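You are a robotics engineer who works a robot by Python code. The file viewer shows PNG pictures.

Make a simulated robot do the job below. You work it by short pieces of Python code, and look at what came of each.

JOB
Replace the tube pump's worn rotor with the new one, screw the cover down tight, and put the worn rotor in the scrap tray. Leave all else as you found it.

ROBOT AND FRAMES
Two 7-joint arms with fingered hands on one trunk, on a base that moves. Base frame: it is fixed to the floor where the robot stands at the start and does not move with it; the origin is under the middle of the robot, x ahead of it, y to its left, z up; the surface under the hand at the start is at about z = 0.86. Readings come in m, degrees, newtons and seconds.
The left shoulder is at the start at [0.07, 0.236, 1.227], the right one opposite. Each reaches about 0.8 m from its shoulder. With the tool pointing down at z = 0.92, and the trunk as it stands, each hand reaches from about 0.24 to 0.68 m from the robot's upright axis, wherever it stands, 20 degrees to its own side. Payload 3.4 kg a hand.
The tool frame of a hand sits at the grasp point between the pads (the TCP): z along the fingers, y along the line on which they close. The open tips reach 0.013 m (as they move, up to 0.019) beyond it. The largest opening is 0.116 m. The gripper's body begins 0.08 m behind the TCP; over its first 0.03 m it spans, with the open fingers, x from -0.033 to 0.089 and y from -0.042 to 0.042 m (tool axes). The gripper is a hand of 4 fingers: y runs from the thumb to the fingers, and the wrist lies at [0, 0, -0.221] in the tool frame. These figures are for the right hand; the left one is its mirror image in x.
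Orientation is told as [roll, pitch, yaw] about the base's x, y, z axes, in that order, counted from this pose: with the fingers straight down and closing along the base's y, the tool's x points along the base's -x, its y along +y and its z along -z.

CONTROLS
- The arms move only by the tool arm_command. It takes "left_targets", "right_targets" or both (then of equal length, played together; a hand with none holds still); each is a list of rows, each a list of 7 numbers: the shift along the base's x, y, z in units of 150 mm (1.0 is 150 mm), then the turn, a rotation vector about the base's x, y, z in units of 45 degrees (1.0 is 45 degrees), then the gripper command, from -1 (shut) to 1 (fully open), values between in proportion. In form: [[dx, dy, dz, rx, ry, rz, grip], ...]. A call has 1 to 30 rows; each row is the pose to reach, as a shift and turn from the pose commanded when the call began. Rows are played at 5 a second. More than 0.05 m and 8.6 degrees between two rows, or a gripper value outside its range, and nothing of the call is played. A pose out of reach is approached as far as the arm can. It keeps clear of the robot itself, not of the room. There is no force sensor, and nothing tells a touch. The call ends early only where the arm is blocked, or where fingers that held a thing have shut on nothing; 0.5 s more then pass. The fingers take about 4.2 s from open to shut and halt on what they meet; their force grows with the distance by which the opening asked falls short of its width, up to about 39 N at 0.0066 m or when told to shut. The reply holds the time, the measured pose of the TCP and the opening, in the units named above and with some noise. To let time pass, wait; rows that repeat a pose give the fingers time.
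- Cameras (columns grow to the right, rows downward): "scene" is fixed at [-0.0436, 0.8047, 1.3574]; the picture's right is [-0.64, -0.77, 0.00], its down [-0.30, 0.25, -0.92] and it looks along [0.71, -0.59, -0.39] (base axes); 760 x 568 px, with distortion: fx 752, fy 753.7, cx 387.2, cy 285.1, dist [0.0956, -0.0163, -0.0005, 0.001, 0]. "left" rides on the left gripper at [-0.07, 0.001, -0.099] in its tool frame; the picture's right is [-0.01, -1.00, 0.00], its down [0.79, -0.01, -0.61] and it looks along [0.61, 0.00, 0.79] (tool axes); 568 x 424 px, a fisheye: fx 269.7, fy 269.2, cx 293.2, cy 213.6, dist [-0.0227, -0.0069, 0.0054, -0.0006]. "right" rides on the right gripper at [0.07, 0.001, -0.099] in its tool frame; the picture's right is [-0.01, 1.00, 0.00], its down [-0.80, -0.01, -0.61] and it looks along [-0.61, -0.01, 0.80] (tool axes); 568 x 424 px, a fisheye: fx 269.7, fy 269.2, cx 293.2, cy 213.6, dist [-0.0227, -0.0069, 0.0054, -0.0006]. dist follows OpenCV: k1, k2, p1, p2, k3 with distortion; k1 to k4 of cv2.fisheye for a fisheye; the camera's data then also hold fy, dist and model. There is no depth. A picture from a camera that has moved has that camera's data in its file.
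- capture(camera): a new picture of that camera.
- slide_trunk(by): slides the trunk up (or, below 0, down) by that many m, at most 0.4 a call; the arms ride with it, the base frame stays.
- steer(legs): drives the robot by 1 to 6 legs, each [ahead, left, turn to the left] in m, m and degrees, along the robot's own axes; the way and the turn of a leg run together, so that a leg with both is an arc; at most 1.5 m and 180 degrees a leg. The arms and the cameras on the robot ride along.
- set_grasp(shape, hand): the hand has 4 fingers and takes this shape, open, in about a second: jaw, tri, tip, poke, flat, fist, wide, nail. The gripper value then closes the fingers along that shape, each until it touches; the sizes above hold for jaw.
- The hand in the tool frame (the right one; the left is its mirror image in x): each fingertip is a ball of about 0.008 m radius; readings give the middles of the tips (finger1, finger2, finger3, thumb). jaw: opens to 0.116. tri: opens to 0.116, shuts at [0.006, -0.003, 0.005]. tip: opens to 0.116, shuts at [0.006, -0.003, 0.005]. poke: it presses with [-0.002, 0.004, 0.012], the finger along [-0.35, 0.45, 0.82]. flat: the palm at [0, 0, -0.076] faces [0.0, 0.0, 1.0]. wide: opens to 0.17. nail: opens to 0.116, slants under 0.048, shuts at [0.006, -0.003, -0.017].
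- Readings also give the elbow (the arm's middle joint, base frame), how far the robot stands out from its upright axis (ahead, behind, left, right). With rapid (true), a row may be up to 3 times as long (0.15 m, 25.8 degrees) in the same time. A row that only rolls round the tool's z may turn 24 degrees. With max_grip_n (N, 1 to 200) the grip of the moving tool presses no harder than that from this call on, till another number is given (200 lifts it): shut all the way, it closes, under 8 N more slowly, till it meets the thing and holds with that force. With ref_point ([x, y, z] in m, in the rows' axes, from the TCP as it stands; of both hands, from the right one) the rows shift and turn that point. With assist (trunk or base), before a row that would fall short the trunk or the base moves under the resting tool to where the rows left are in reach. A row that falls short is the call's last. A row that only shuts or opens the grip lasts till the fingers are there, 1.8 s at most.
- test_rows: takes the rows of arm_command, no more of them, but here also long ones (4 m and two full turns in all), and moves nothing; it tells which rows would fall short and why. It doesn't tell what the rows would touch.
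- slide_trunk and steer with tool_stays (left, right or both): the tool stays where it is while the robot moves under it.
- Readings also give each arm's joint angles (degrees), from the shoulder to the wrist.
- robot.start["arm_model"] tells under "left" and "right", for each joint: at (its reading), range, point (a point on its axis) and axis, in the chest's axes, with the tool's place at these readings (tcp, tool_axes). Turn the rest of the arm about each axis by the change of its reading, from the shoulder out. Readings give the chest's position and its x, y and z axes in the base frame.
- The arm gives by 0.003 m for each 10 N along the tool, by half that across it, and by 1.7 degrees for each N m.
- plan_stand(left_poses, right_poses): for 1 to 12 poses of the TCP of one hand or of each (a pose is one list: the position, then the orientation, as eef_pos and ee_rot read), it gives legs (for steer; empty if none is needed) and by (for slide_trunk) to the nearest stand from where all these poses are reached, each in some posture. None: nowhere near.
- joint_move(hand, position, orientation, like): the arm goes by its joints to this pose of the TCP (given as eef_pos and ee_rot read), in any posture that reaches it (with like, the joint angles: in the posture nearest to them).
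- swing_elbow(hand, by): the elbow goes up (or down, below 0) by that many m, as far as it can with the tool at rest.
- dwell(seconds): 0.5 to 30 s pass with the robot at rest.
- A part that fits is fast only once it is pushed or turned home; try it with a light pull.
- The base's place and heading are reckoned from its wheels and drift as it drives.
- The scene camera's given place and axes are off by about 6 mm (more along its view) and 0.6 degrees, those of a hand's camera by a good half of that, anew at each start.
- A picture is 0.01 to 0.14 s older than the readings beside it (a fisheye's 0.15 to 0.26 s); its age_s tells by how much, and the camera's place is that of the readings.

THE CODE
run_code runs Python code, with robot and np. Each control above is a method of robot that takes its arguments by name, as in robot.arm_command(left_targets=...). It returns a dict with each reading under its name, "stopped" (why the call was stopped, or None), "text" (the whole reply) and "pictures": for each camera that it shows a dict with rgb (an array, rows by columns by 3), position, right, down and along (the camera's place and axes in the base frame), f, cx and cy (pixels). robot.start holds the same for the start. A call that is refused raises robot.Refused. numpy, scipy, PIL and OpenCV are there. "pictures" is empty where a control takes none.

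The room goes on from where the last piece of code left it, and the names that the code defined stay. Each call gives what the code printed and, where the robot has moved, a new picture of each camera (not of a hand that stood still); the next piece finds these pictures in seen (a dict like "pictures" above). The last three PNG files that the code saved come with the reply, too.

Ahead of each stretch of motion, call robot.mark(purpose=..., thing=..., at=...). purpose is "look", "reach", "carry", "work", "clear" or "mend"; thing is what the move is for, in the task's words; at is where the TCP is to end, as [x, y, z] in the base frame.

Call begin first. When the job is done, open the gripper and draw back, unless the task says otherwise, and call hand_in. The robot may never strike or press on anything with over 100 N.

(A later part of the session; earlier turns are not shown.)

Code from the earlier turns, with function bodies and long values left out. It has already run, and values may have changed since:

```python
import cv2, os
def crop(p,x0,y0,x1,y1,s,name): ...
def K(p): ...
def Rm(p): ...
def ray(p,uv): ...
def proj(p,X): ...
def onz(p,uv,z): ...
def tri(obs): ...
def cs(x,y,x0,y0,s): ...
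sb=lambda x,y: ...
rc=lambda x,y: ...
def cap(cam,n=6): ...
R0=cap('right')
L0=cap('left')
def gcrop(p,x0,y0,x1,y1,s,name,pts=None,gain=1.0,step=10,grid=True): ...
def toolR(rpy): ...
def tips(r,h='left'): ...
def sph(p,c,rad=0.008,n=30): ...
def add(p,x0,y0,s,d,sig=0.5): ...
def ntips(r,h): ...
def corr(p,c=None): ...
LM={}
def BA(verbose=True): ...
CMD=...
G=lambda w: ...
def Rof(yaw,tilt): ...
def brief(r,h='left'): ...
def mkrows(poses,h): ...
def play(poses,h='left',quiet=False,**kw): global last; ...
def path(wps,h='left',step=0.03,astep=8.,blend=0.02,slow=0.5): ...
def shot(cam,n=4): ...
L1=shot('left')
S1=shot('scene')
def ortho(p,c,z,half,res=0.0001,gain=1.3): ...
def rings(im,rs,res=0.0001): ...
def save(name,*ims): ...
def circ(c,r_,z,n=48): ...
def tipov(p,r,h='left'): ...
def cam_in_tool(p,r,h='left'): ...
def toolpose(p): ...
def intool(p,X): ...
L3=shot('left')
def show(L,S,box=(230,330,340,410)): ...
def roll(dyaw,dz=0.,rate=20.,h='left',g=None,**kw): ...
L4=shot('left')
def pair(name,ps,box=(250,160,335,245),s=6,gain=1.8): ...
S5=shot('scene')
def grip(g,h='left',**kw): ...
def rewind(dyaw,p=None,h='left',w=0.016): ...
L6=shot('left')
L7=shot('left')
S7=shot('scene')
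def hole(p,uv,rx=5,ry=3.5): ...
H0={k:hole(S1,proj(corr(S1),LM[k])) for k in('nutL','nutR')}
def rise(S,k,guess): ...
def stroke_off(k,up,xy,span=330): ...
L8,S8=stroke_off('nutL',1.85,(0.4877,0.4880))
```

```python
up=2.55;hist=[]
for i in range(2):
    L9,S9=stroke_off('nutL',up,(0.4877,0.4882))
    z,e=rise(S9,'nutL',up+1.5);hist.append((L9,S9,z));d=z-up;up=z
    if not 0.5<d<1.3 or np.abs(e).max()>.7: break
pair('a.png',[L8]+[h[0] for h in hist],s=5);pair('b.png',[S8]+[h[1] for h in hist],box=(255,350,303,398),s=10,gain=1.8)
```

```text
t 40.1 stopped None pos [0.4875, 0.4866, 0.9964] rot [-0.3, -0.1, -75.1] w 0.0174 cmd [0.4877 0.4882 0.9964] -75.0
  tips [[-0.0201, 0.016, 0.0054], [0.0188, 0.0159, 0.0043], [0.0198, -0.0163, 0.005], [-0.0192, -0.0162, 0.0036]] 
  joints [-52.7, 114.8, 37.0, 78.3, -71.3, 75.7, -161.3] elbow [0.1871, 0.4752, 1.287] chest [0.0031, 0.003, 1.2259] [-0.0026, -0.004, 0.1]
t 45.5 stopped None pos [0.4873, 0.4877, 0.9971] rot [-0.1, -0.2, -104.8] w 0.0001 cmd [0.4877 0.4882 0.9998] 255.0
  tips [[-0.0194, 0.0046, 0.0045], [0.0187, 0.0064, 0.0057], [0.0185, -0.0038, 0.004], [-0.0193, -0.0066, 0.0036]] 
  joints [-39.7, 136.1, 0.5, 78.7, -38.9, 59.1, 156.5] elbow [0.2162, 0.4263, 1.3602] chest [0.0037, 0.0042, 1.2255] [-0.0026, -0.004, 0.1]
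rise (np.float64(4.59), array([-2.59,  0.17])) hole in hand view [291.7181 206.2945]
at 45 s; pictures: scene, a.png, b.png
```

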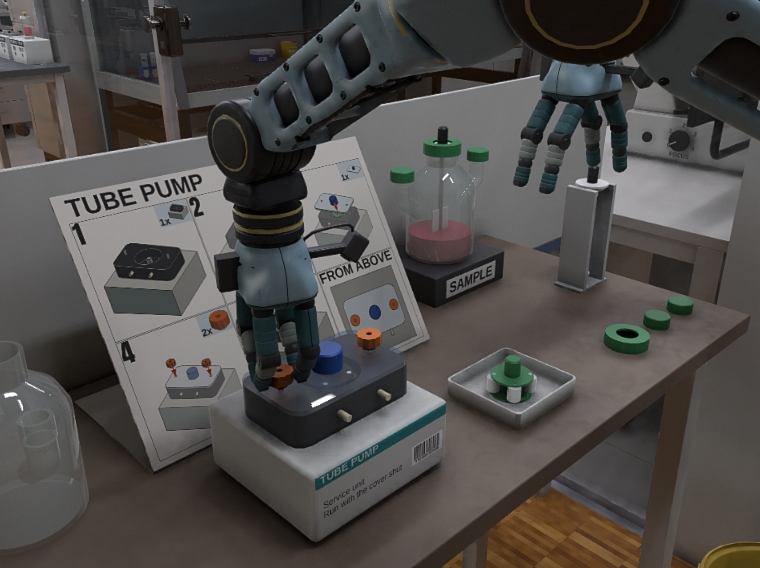

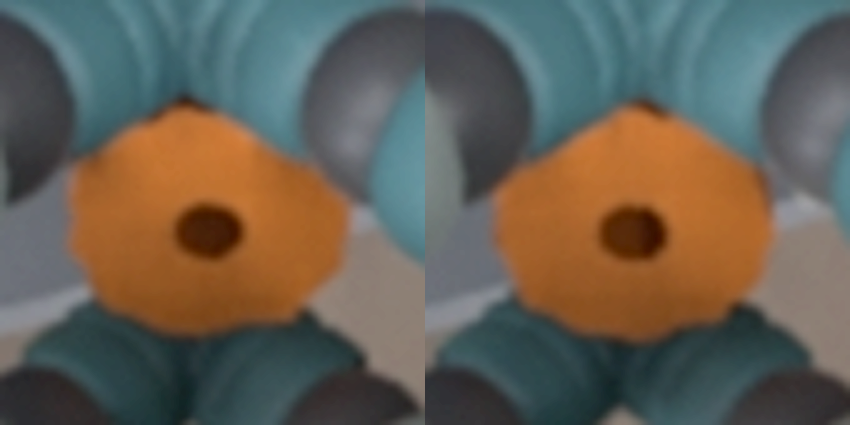

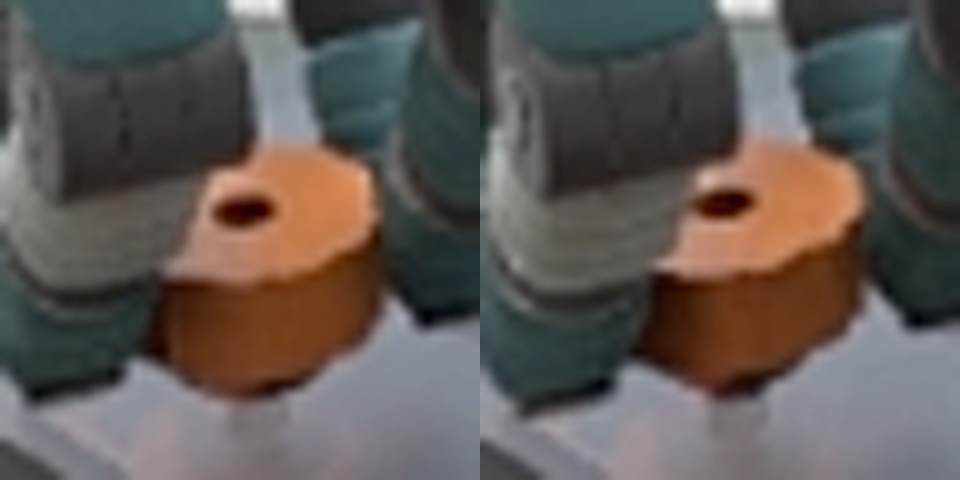

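```python
def holeS(p,uv):
    im=p['rgb'][...,:2].astype(float).sum(2);u,v=int(round(uv[0])),int(round(uv[1]))
    b=cv2.blur(im,(3,1))[v-4:v+5,u-3:u+4];j,i=np.unravel_index(b.argmin(),b.shape);u,v=u-3+i,v-4+j
    for _ in range(3):
        Y,X=np.mgrid[int(round(v))-2:int(round(v))+3,int(round(u))-3:int(round(u))+4];I=im[Y,X];w=np.clip(I.min()+.45*(np.percentile(I,90)-I.min())-I,0,None)
        u,v=(w*X).sum()/w.sum(),(w*Y).sum()/w.sum()
    return np.array([u,v])
H0={k:holeS(S1,proj(corr(S1),LM[k])) for k in('nutL','nutR')}
def rise(S,k,guess):
    a=proj(corr(S),LM[k]);d=(proj(corr(S),LM[k]+[0,0,.005])-a)/5
    uv=holeS(S,H0[k]+d*guess);e=uv-H0[k];z=e@d/(d@d);return round(float(z),2),(e-z*d).round(2)
print([rise(S,'nutL',g) for S,g in[(S5,2),(S7,3),(S8,4),(S9,4.5)]])
up=rise(S9,'nutL',4)[0];hist=[]
assert 3<up<3.9
for i in range(2):
    La,Sa=stroke_off('nutL',up+.5,(0.4877,0.4882))
    z,e=rise(Sa,'nutL',up+1.5);hist.append((La,Sa,z));d=z-up;up=z
    if not 0.5<d<1.3 or np.abs(e).max()>.7: break
pair('a.png',[L9]+[h[0] for h in hist],s=5);pair('b.png',[S9]+[h[1] for h in hist],box=(255,350,303,398),s=10,gain=1.8)
```

```text
[(0.86, array([ 0.07, -0.  ])), (1.67, array([ 0.08, -0.  ])), (2.47, array([ 0.12, -0.01])), (3.32, array([ 0.09, -0.01]))]
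t 50.3 stopped None pos [0.4889, 0.4866, 0.999] rot [-0.1, 0.0, -75.0] w 0.016 cmd [0.4877 0.4882 0.9977] -75.0
  tips [[-0.019, 0.0154, 0.005], [0.0192, 0.0157, 0.0046], [0.0195, -0.0171, 0.0036], [-0.0192, -0.0158, 0.0056]] 
  joints [-53.0, 114.8, 37.4, 78.3, -71.6, 75.8, -161.1] elbow [0.188, 0.4782, 1.289] chest [0.0034, 0.0027, 1.2277] [-0.0026, -0.004, 0.1]
t 55.7 stopped None pos [0.4886, 0.4866, 1.002] rot [0.2, -0.2, -104.9] w 0.0001 cmd [0.4877 0.4882 1.0011] 255.0
  tips [[-0.0194, 0.0064, 0.0052], [0.0193, 0.0016, 0.002], [0.0191, -0.0051, 0.0044], [-0.0186, -0.004, 0.0037]] 
  joints [-39.6, 135.2, 1.5, 78.4, -40.1, 59.8, 156.9] elbow [0.2144, 0.429, 1.3579] chest [0.0034, 0.0029, 1.2264] [-0.0026, -0.004, 0.1]
rise (7.03, array([ 1.54, -0.1 ])) hole in hand view [293.509  205.6983]
at 56 s; pictures: scene, a.png, b.png
```

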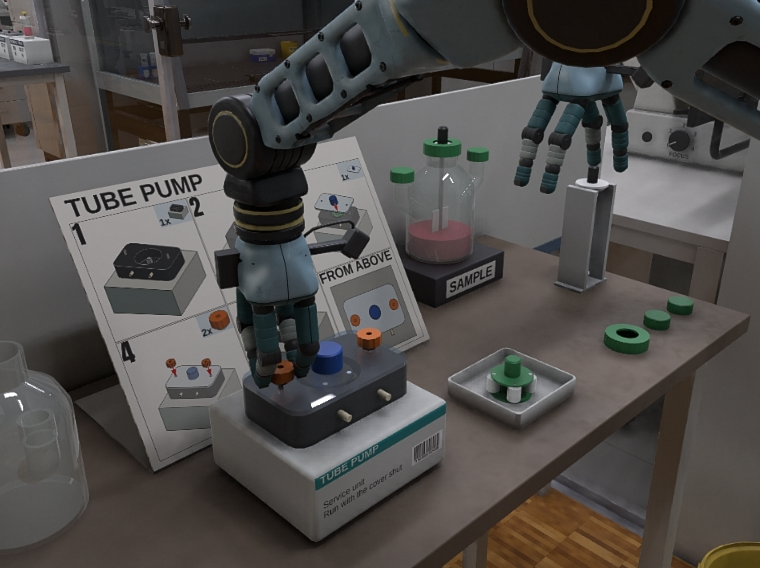

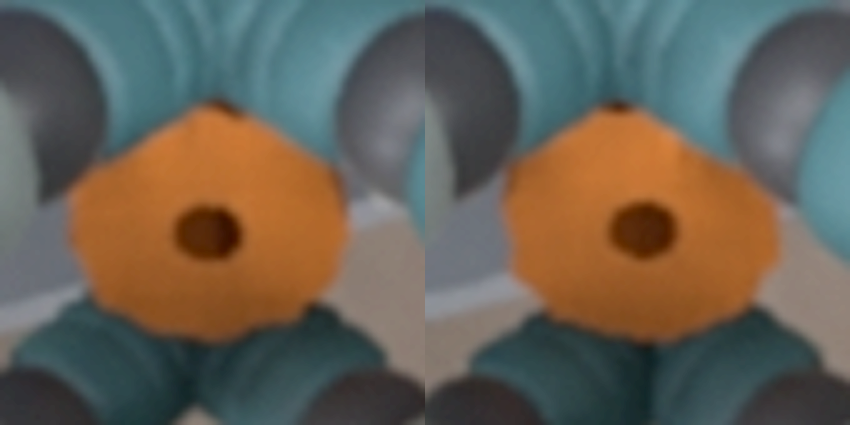

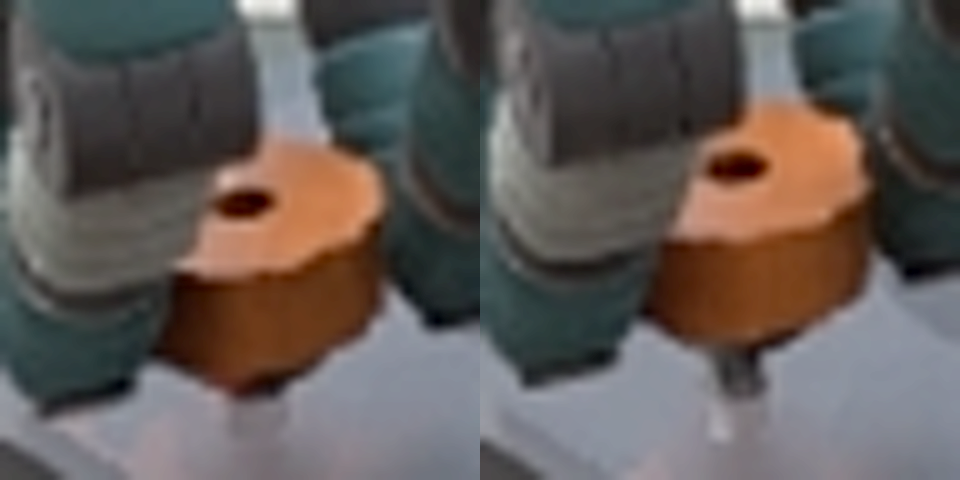

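```python
def gridded(p,c,z,half,res,gain=1.6,step=.05):
    im=ortho(p,c,z,half,res,gain);n=im.shape[0]
    for x in np.arange(np.ceil((c[0]-half)/step)*step,c[0]+half,step):
        Y=int((c[0]-x)/res+(n-1)/2);cv2.putText(im,'%.2f'%x,(2,Y+4),0,.4,(255,255,0),1)
        for y in np.arange(np.ceil((c[1]-half)/step)*step,c[1]+half,step):
            X=int((c[1]-y)/res+(n-1)/2);cv2.drawMarker(im,(X,Y),(255,255,0),0,5,1);cv2.putText(im,'%.2f'%y,(X-14,12),0,.4,(255,255,0),1)
    return im
save('a.png',gridded(L4,(.5,.63),.86,.22,.0006),gridded(L1,(.5,.63),.86,.22,.0006))
save('b.png',gridded(S1,LM['knob'],.98,.1,.0003),gridded(L1,LM['knob'],.98,.1,.0003))
def up_(p,x0,y0,w,h,s): return (255*np.clip(cv2.resize(p['rgb'][y0:y0+h,x0:x0+w],None,fx=s,fy=s,interpolation=cv2.INTER_CUBIC)/255.*1.4,0,1)**.8).astype(np.uint8)
save('c.png',up_(S1,730,305,30,30,12),up_(R0,65,62,30,30,12),up_(S1,412,325,30,30,12),up_(R0,320,175,30,30,12))
```

```text
at 56 s; pictures: a.png, b.png, c.png
```

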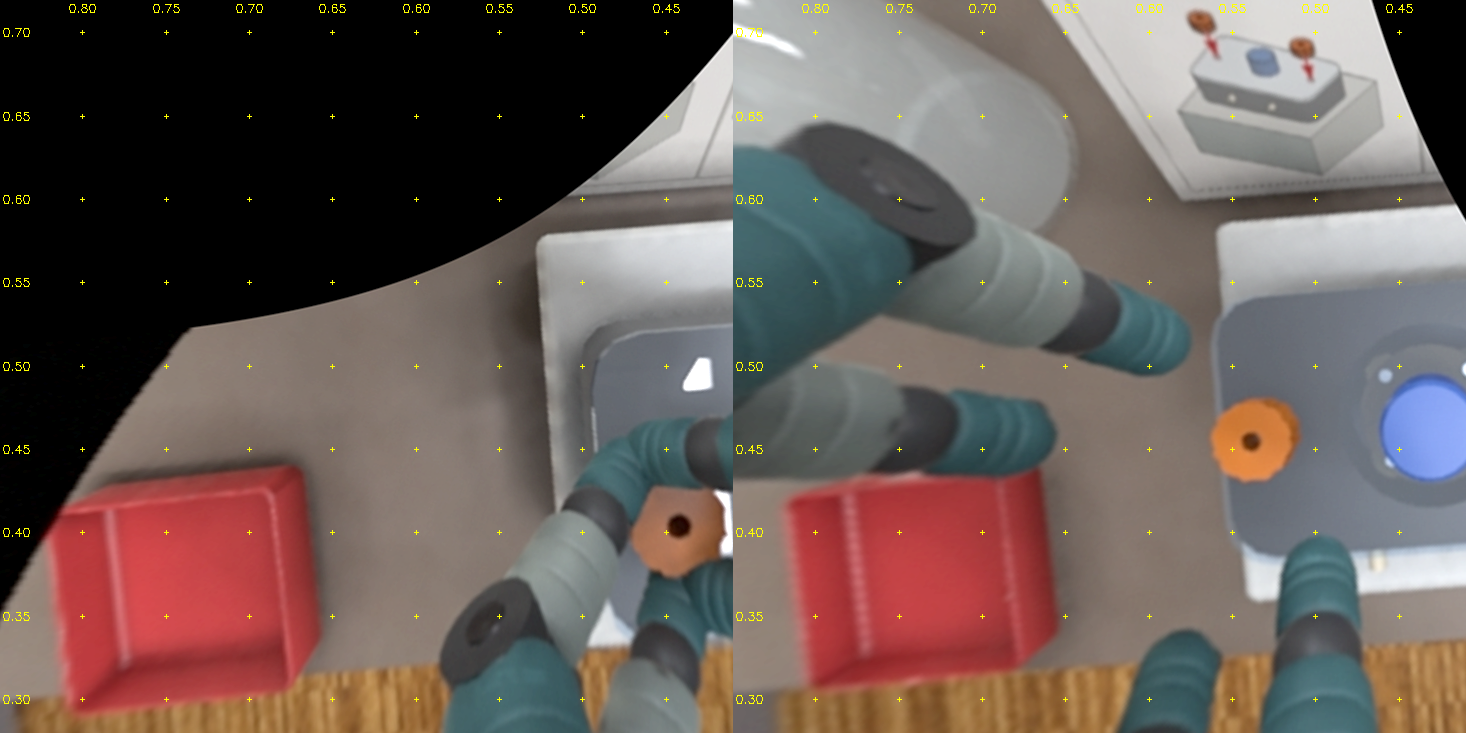

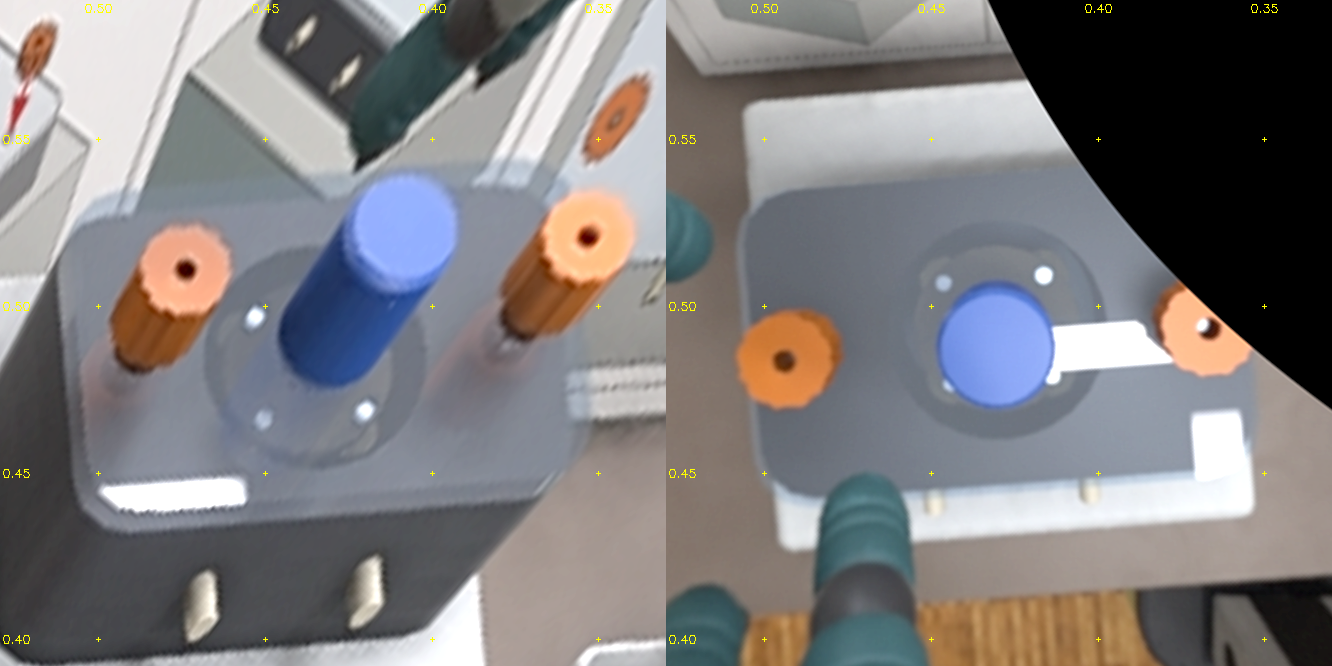

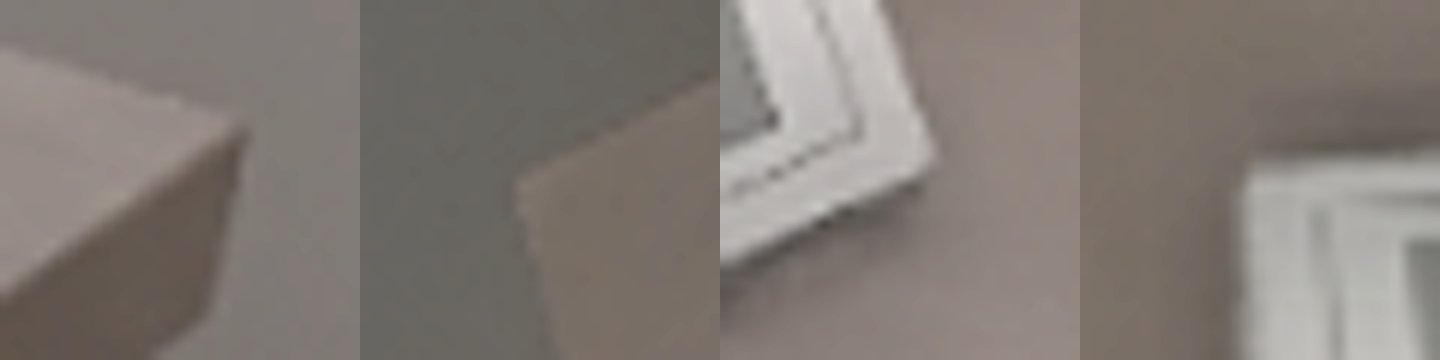

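```python
print(tri([(corr(S1),cs(247,127,730,305,12)),(corr(R0),cs(513-360,179,65,62,12))]))
print(tri([(corr(S1),cs(937-720,158,412,325,12)),(corr(R0),cs(1243-1080,163,320,175,12))]))
print(onz(corr(S1),(410,567),.86),onz(corr(L0),(300,99),.86))
def test(wps,h='left'):
    c=CMD[h];rows=[[*((np.array(p)-c['p'])/.15),0,0,(y-c['yaw'])/45,c['g']] for p,y in wps]
    return robot.test_rows(**{h+'_targets':[[float(v) for v in r_] for r_ in rows]})['text'].split('\n')[0]
for t,y in[((.365,.585,.876),255),((.385,.285,.876),255),((.505,.595,.878),184.5),((.505,.595,1.02),184.5),((.5,.62,.878),184.5)]:
    print(t,test([(t,y)]))
```

```text
(array([ 0.3898, -0.2664,  0.8578]), [0.0003, 0.0003])
(array([0.6291, 0.1584, 0.865 ]), [0.0005, 0.0005])
[0.33   0.4603 0.86  ] [0.3347 0.4428 0.86  ]
(0.365, 0.585, 0.876) every row is in reach
(0.385, 0.285, 0.876) left hand would fall short: row 1 (row 1: joint 2, 7 at its end (1 is at the shoulder); short by 0.119 m and 0.0 degrees; another posture of the arm reaches the last pose; with assist the robot looks for a place from which the rows are in reach)
(0.505, 0.595, 0.878) left hand would fall short: row 1 (row 1: joint 1 at its end (1 is at the shoulder); short by 0.052 m and 23.0 degrees; another posture of the arm reaches the last pose; with assist the robot looks for a place from which the rows are in reach)
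(0.505, 0.595, 1.02) every row is in reach
(0.5, 0.62, 0.878) left hand would fall short: row 1 (row 1: joint 1 at its end (1 is at the shoulder); short by 0.067 m and 26.0 degrees; the last pose is in reach with the trunk moved by -0.05 m; with assist the robot looks for a place from which the rows are in reach)
at 56 s; pictures: scene
```

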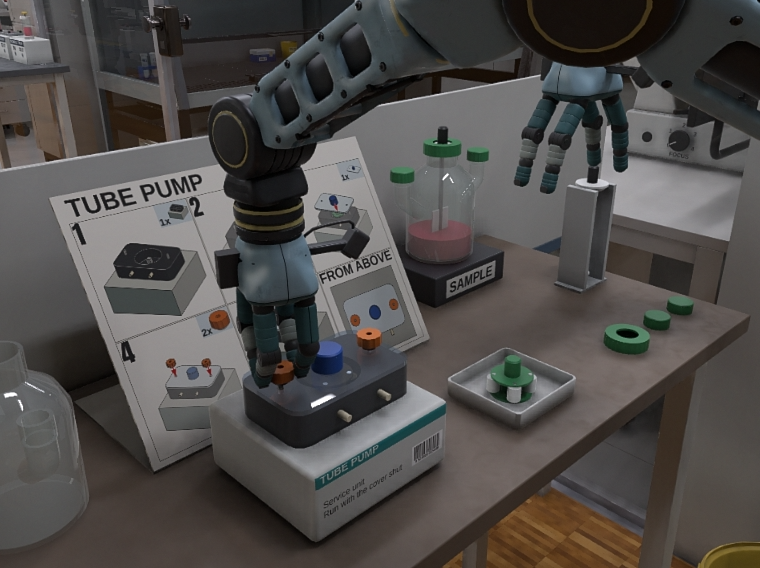

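```python
def go(wps,h='left',check=True,kw={},**pk):
    ps=path(wps,h,**pk)
    if check:
        idx=np.unique(np.linspace(0,len(ps)-1,min(30,len(ps))).round().astype(int))
        t=robot.test_rows(**{h+'_targets':mkrows([ps[i] for i in idx],h)})['text'].split('\n')[0]
        if 'every row' not in t: print(t);raise RuntimeError('not in reach')
    print(len(ps),'rows');return play(ps,h,**kw)
PARK1=np.array([0.358,0.615,0.8745])
robot.mark(purpose='carry',thing='left thumb nut',at=list(PARK1))
c=CMD['left']['p']
r=go([dict(p=c+[0,0,.03]),dict(p=[.40,.585,1.02],yaw=175),dict(p=PARK1+[0,0,.03],yaw=94.5),dict(p=PARK1)],step=.022,astep=8.4,blend=.015)
Lb=shot('left');pair('a.png',[La,Lb],s=5);print(hole(Lb,(292,205),10,8),toolpose(Lb)[0])
```

```text
23 rows
t 61.9 stopped None pos [0.3592, 0.6142, 0.8741] rot [-0.2, -0.2, 94.6] w 0.0001 cmd [0.358  0.615  0.8745] 94.5
  tips [[-0.0187, 0.0069, 0.0053], [0.0186, -0.0009, 0.0012], [0.0187, -0.0065, 0.0053], [-0.0186, -0.004, 0.0037]] 
  joints [-10.8, 92.4, -16.1, 76.4, -80.8, 64.2, -11.2] elbow [0.0984, 0.511, 1.2226] chest [0.0027, 0.0029, 1.2263] [-0.0026, -0.004, 0.1]
[297.1669 204.9579] [0.3573 0.6137 0.8742]
at 62 s; pictures: scene, left, a.png
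```

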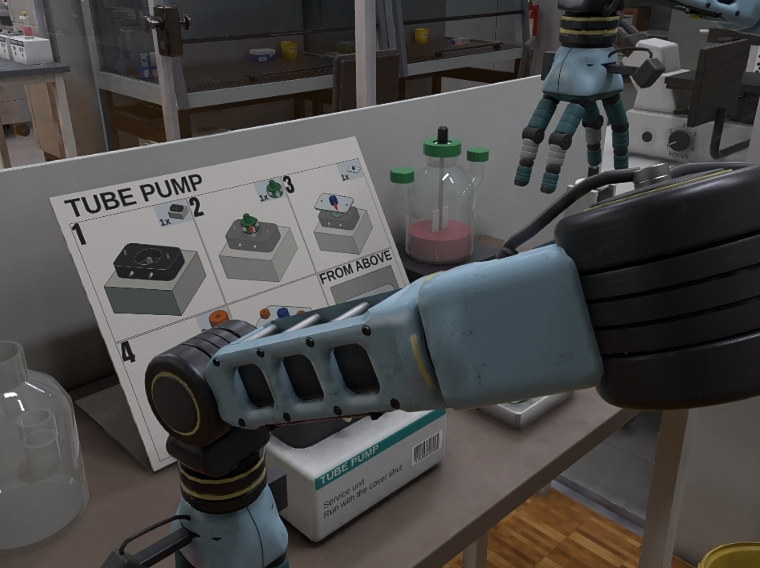

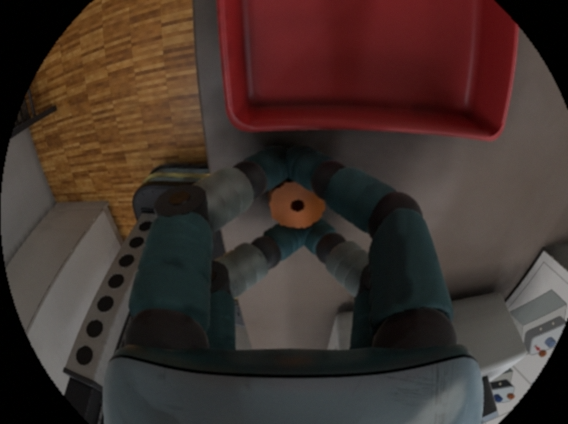

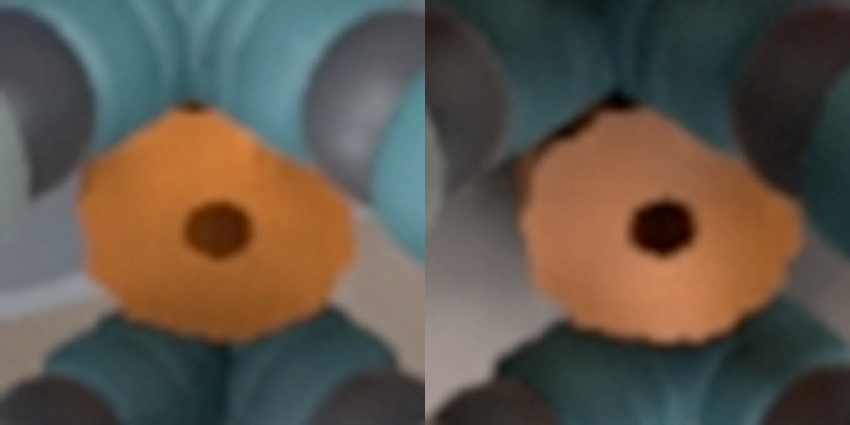

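```python
robot.mark(purpose='clear',thing='left thumb nut',at=list(PARK1))
r=grip(G(0.018));Lc1=shot('left')
nR=np.array([*LM['nutR'][:2],0.9958])
robot.mark(purpose='reach',thing='right thumb nut of the cover',at=list(nR))
r=go([dict(p=PARK1+[0,0,.04]),dict(p=[.375,.57,1.03],yaw=25),dict(p=nR+[-.02,.03,.045],yaw=-75),dict(p=nR+[0,0,.025],yaw=-90)],step=.025,astep=8.4,blend=.03)
Lc2=shot('left');Sc2=shot('scene')
pair('a.png',[Lb,Lc1],s=5)
gcrop(Lc2,230,130,360,310,6,'b.png',[proj(corr(Lc2),LM[k]) for k in('nutR','knob')],gain=1.4)
gcrop(Sc2,255,320,395,410,9,'c.png',gain=1.4)
```

```text
t 63.0 stopped None pos [0.3591, 0.6145, 0.8737] rot [-0.2, -0.2, 94.6] w 0.0189 cmd [0.358  0.615  0.8745] 94.5
  tips [[-0.0188, 0.0167, 0.0033], [0.0186, 0.0172, 0.005], [0.0192, -0.0176, 0.0053], [-0.0194, -0.0191, 0.005]] 
  joints [-10.9, 92.4, -16.2, 76.4, -80.8, 64.1, -11.1] elbow [0.0984, 0.511, 1.2226] chest [0.0028, 0.0033, 1.2262] [-0.0026, -0.004, 0.1]
25 rows
t 68.8 stopped None pos [0.4946, 0.37, 1.0207] rot [-0.1, 0.0, -89.9] w 0.018 cmd [0.4966 0.3724 1.0208] -90.0
  tips [[-0.0188, 0.0167, 0.0033], [0.0186, 0.0172, 0.005], [0.0188, -0.0174, 0.0053], [-0.0192, -0.0162, 0.0055]] 
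  joints [-44.0, 127.5, 29.2, 92.1, -63.1, 69.8, -159.6] elbow [0.2112, 0.4484, 1.335] chest [0.0042, 0.0025, 1.2267] [-0.0026, -0.004, 0.1]
at 69 s; pictures: scene, left, a.png, b.png, c.png
```

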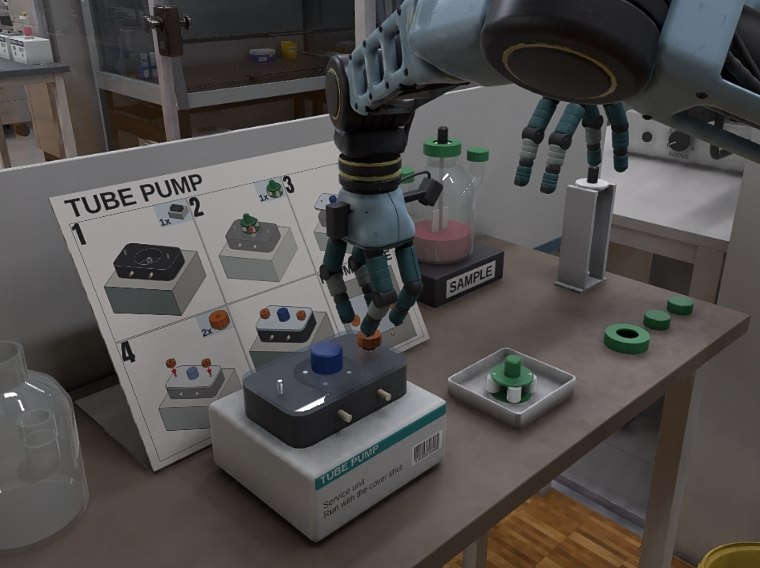

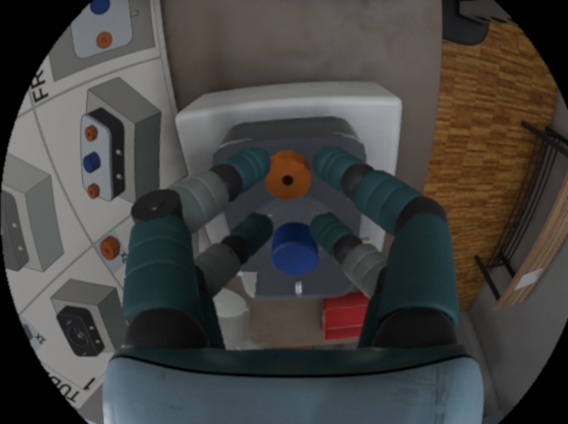

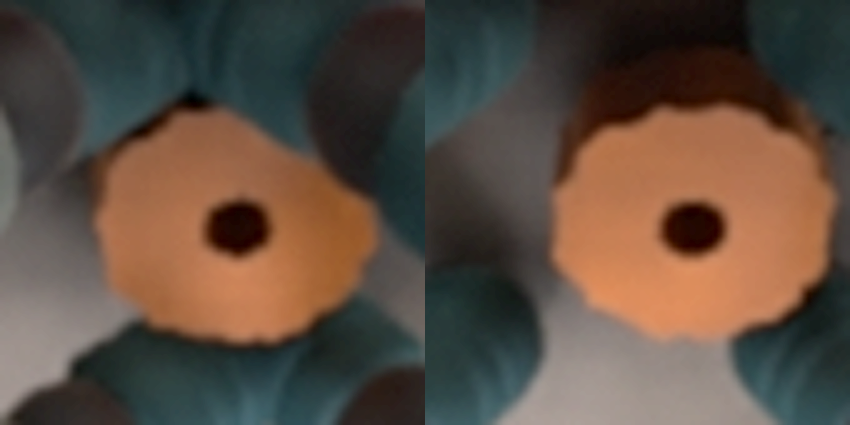

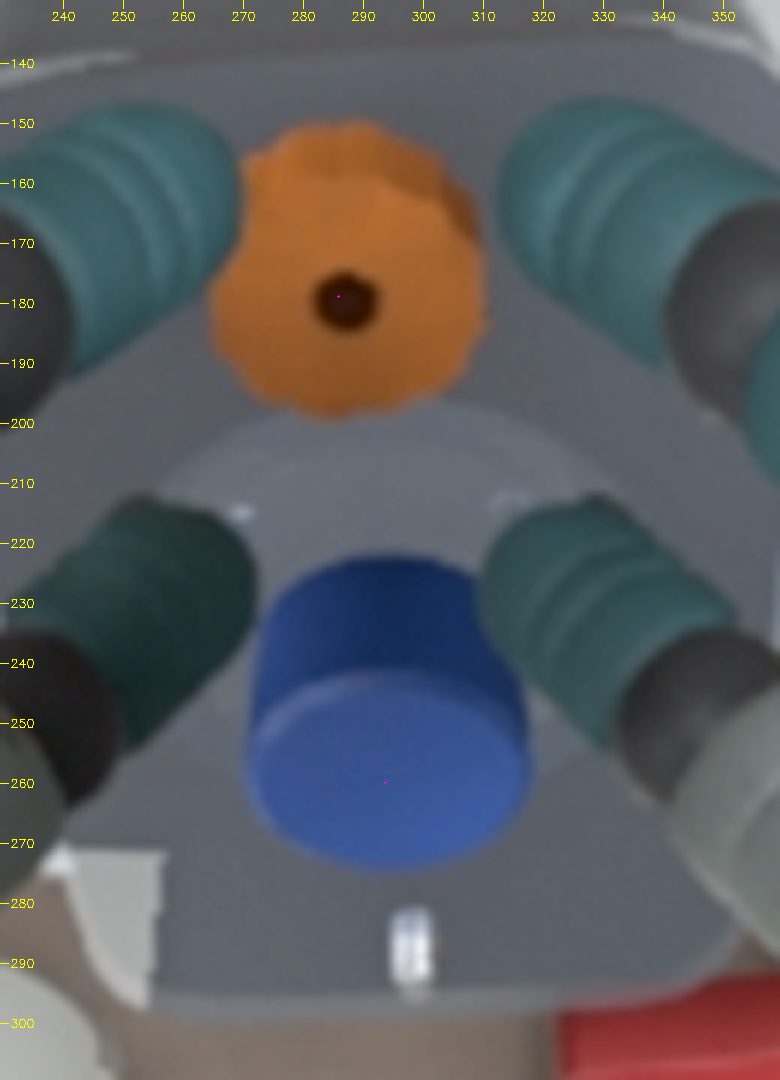

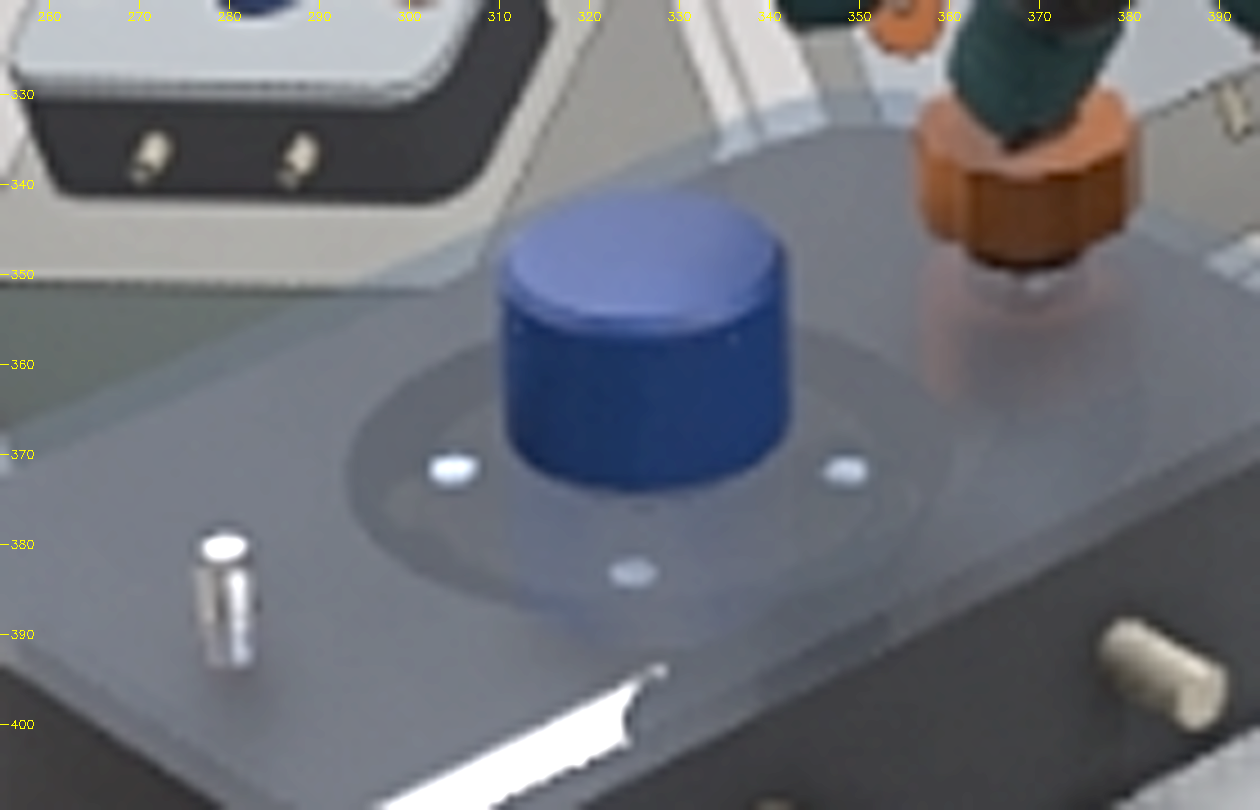

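```python
def nut_world(L,z,guess): return onz(corr(L),hole(L,guess,9,8),z)
print('parked nut',nut_world(Lc1,0.874,(303,205)))
X=nut_world(Lc2,.9958,(287,180));o=toolpose(Lc2)[0];print(X,o)
d=(X-o)[:2]*.8
c=CMD['left']['p'];tgt=np.array([c[0]+d[0],c[1]+d[1],0.9955])
r=go([dict(p=tgt,yaw=-93,g=G(0.016))],step=.012,check=False)
Ld=shot('left');X=nut_world(Ld,.9958,(291,205));print(X,toolpose(Ld)[0],intool(Ld,X),hole(Ld,(291,205),9,8))
```

```text
parked nut [0.3626 0.6144 0.874 ]
[0.4959 0.3732 0.9958] [0.4936 0.3721 1.0206]
4 rows
t 70.7 stopped None pos [0.4972, 0.3721, 0.9958] rot [-0.1, 0.2, -92.9] w 0.0162 cmd [0.4984 0.3733 0.9955] -93.0
  tips [[-0.0189, 0.0163, 0.0039], [0.0194, 0.016, 0.0048], [0.0191, -0.015, 0.0043], [-0.0193, -0.0151, 0.0045]] 
  joints [-47.8, 128.0, 29.0, 91.4, -64.1, 66.4, -162.3] elbow [0.2196, 0.4464, 1.3264] chest [0.0044, 0.0024, 1.2267] [-0.0026, -0.004, 0.1]
[0.4968 0.3722 0.9958] [0.4965 0.3709 0.996 ] [0.0013 0.0002 0.0002] [290.8371 206.7827]
at 71 s; pictures: scene, left
```

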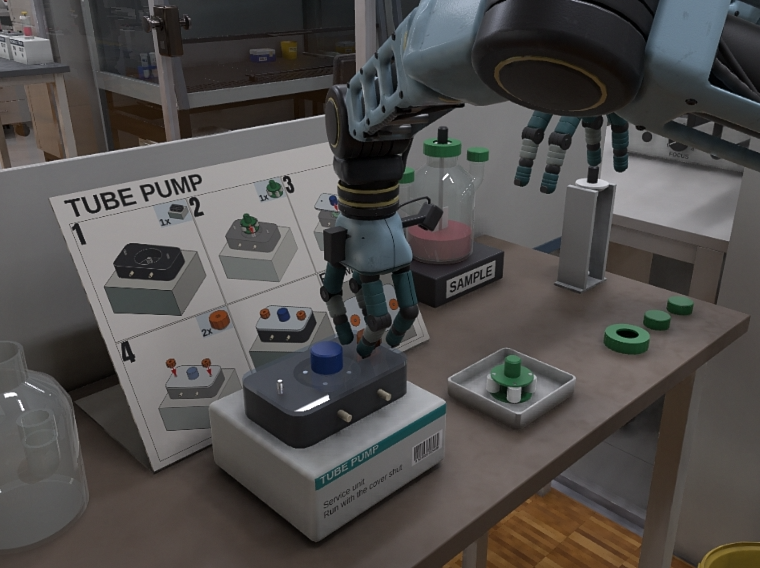

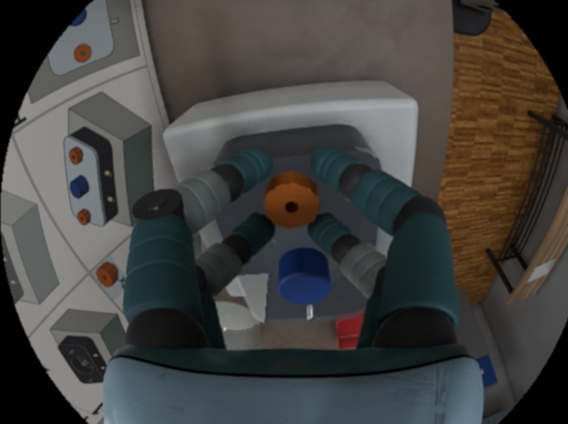

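```python
c=CMD['left'];pR=c['p']+[-0.0004,0.0004,-0.0006]
print(test([(pR,y) for y in np.linspace(-93,242,9)[1:]]))
robot.mark(purpose='work',thing='unscrew the right thumb nut',at=list(nR))
r=play([(pR,c['yaw'],c['tilt'],G(0.012)),(pR,c['yaw'],c['tilt'],-1.)],max_grip_n=200)
Le=shot('left')
r=roll(330,0.0009,20);print([l for l in r['text'].split('\n') if 'allow' in l])
Lf=shot('left');Sf=shot('scene');print(rise(Sf,'nutR',1))
boxR=(345,312,393,360)
pair('a.png',[Le,Lf],s=5);pair('b.png',[S1,Sf],box=boxR,s=10)
```

```text
every row is in reach
t 72.4 stopped None pos [0.4985, 0.3729, 0.9941] rot [-0.1, 0.2, -92.9] w 0.0002 cmd [0.498  0.3737 0.9949] -93.0
  tips [[-0.0185, 0.0051, 0.0038], [0.0178, 0.0009, 0.0026], [0.0189, -0.0038, 0.0041], [-0.0189, -0.0006, 0.0015]] 
  joints [-48.0, 128.1, 29.1, 91.4, -64.2, 66.3, -162.3] elbow [0.2196, 0.4464, 1.3264] chest [0.0027, 0.0024, 1.2259] [-0.0026, -0.004, 0.1]
t 76.7 stopped None pos [0.4988, 0.3725, 0.9952] rot [0.1, -0.2, -123.0] w 0.0002 cmd [0.498  0.3737 0.9958] 237.0
  tips [[-0.0195, 0.0073, 0.0061], [0.0196, 0.0001, 0.0001], [0.0187, -0.0073, 0.0059], [-0.019, -0.0004, 0.0018]] 
  joints [-41.3, 138.6, 13.9, 91.3, -49.2, 57.5, 160.1] elbow [0.2291, 0.4157, 1.3682] chest [0.0039, 0.0013, 1.2258] [-0.0026, -0.004, 0.1]
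["left joints allow a turn about the tool's z of: [340.0, -10.0]"]
(1.01, array([-0.13,  0.  ]))
at 77 s; pictures: scene, left, a.png, b.png
```

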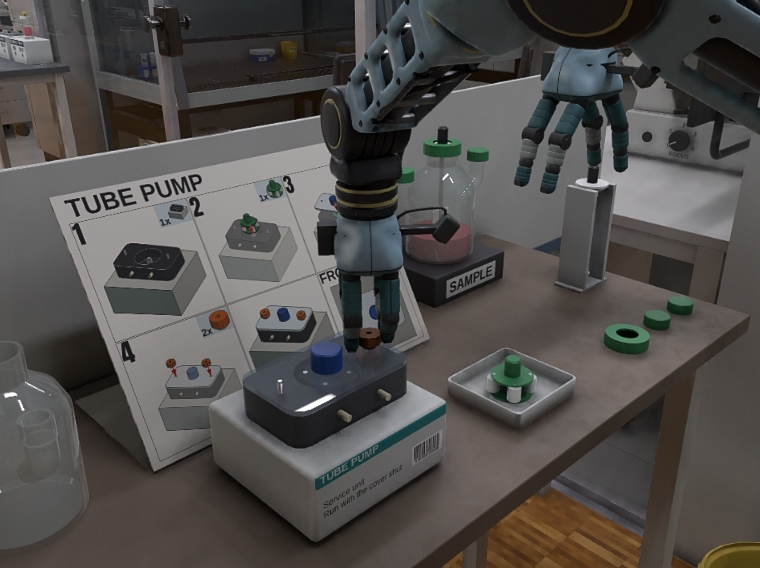

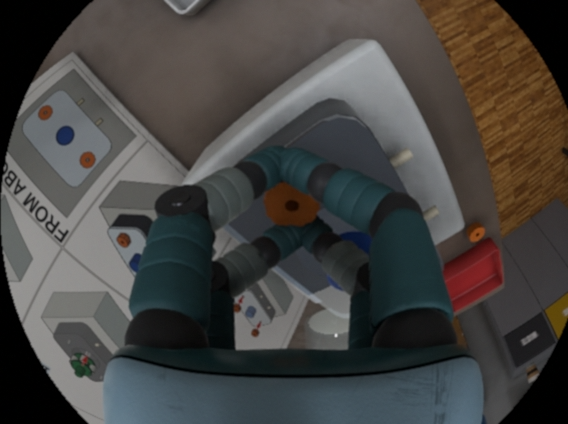

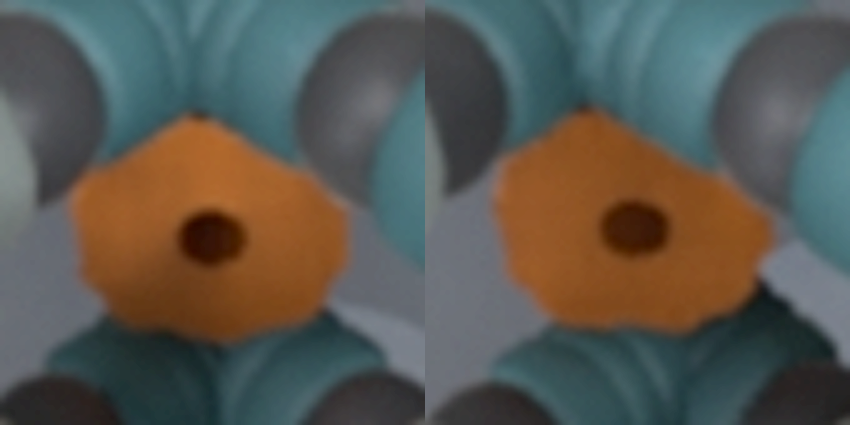

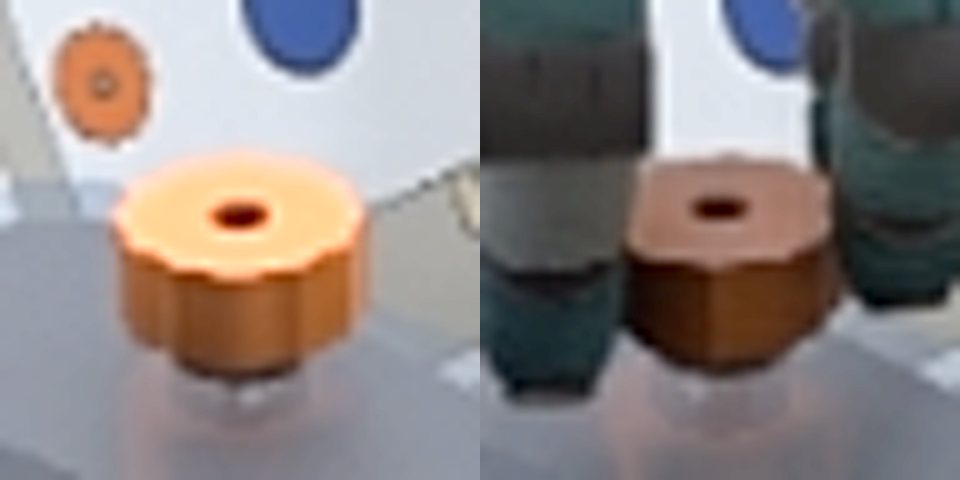

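```python
hist=[];up=0.9
for i in range(3):
    rewind(-330,[pR[0]-.0005,pR[1],0.9957+up*.001-0.0013])
    grip(-1.,max_grip_n=9)
    roll(330,0.0009,22)
    L_=shot('left',2);S_=shot('scene');z,e=rise(S_,'nutR',up+.9);print('rise',z,e);hist.append((L_,S_));d=z-up;up=z
    if not .5<d<1.4 or np.abs(e).max()>.7: break
pair('a.png',[h[0] for h in hist],s=5);pair('b.png',[h[1] for h in hist],box=boxR,s=10)
```

```text
t 81.4 stopped None pos [0.4967, 0.374, 0.9963] rot [0.1, 0.1, -92.9] w 0.0166 cmd [0.4975 0.3737 0.9953] -93.0
  tips [[-0.0189, 0.016, 0.0043], [0.0197, 0.0162, 0.0052], [0.0189, -0.0153, 0.0044], [-0.0194, -0.0151, 0.0058]] 
  joints [-53.2, 122.8, 38.4, 91.5, -70.7, 71.1, -160.7] elbow [0.2136, 0.457, 1.307] chest [0.004, 0.0023, 1.228] [-0.0026, -0.004, 0.1]
t 83.3 stopped None pos [0.4981, 0.3726, 0.9949] rot [0.1, 0.1, -92.8] w 0.0003 cmd [0.4975 0.3737 0.9953] -93.0
  tips [[-0.0183, 0.0085, 0.0038], [0.0186, 0.0057, 0.0038], [0.0191, -0.0074, 0.0035], [-0.0191, -0.005, 0.0036]] 
  joints [-53.2, 122.9, 38.4, 91.6, -70.7, 71.0, -160.4] elbow [0.2136, 0.457, 1.307] chest [0.0043, 0.002, 1.228] [-0.0026, -0.004, 0.1]
t 87.2 stopped None pos [0.4969, 0.372, 0.9962] rot [0.2, -0.2, -123.0] w 0.0003 cmd [0.4975 0.3737 0.9962] 237.0
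  tips [[-0.0194, 0.0066, 0.0032], [0.0187, 0.0062, 0.0047], [0.0192, -0.0061, 0.0042], [-0.0191, -0.0056, 0.0052]] 
  joints [-41.8, 137.3, 15.3, 91.3, -51.0, 58.4, 161.2] elbow [0.2263, 0.4174, 1.3622] chest [0.0028, 0.0019, 1.2256] [-0.0026, -0.004, 0.1]
rise 2.06 [ 0.05 -0.  ]
t 91.9 stopped None pos [0.4977, 0.3734, 0.9955] rot [-0.1, -0.1, -92.9] w 0.0172 cmd [0.4975 0.3737 0.9965] -93.0
  tips [[-0.0188, 0.0157, 0.0038], [0.019, 0.0162, 0.0041], [0.019, -0.016, 0.0048], [-0.0186, -0.0164, 0.0048]] 
  joints [-52.9, 122.9, 38.4, 91.2, -70.2, 71.4, -161.0] elbow [0.2158, 0.4545, 1.3061] chest [0.0035, 0.0018, 1.226] [-0.0026, -0.004, 0.1]
t 93.8 stopped None pos [0.4979, 0.3717, 0.996] rot [-0.1, -0.1, -92.9] w 0.0 cmd [0.4975 0.3737 0.9965] -93.0
  tips [[-0.0196, 0.0055, 0.003], [0.0195, 0.0074, 0.0044], [0.0187, -0.0039, 0.0049], [-0.0187, -0.003, 0.0032]] 
  joints [-52.9, 122.9, 38.4, 91.3, -70.2, 71.3, -160.8] elbow [0.2158, 0.4545, 1.3061] chest [0.0034, 0.0009, 1.2257] [-0.0026, -0.004, 0.1]
t 97.7 stopped None pos [0.4973, 0.3727, 0.998] rot [-0.2, -0.2, -123.1] w 0.0 cmd [0.4975 0.3737 0.9974] 237.0
  tips [[-0.0196, 0.0062, 0.0036], [0.0199, 0.0097, 0.0056], [0.0193, -0.0022, 0.004], [-0.0192, -0.0048, 0.0042]] 
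  joints [-40.8, 140.0, 12.6, 91.2, -47.4, 57.1, 159.5] elbow [0.2292, 0.4051, 1.3696] chest [0.0041, 0.0021, 1.2259] [-0.0026, -0.004, 0.1]
rise 3.07 [ 0.05 -0.  ]
t 102.4 stopped None pos [0.4967, 0.3734, 0.996] rot [-0.3, 0.0, -92.9] w 0.0169 cmd [0.4975 0.3737 0.9975] -93.0
  tips [[-0.0187, 0.0168, 0.0036], [0.0187, 0.0158, 0.005], [0.0191, -0.016, 0.0051], [-0.0194, -0.0155, 0.0038]] 
  joints [-53.1, 123.1, 38.8, 91.0, -70.3, 71.7, -160.8] elbow [0.2139, 0.4551, 1.3088] chest [0.0043, 0.0022, 1.226] [-0.0026, -0.004, 0.1]
t 103.9 stopped None pos [0.4966, 0.3731, 0.9959] rot [-0.3, 0.0, -92.9] w 0.0 cmd [0.4975 0.3737 0.9975] -93.0
  tips [[-0.0186, 0.0057, 0.0051], [0.0193, 0.0058, 0.005], [0.0195, -0.0058, 0.0048], [-0.0188, -0.0053, 0.0042]] 
  joints [-53.2, 123.1, 38.8, 91.0, -70.2, 71.7, -160.8] elbow [0.2139, 0.4551, 1.3088] chest [0.0043, 0.002, 1.226] [-0.0026, -0.004, 0.1]
t 107.8 stopped None pos [0.497, 0.3723, 0.9988] rot [0.0, -0.1, -122.8] w 0.0 cmd [0.4975 0.3737 0.9984] 237.0
  tips [[-0.0192, 0.0051, 0.005], [0.0193, 0.0058, 0.005], [0.0182, -0.0055, 0.0053], [-0.0188, -0.0051, 0.0035]] 
  joints [-41.0, 138.7, 13.8, 91.3, -49.2, 57.9, 160.5] elbow [0.2288, 0.4112, 1.369] chest [0.0035, 0.0012, 1.2258] [-0.0026, -0.004, 0.1]
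rise 3.71 [ 0.06 -0.  ]
at 108 s; pictures: scene, a.png, b.png
```

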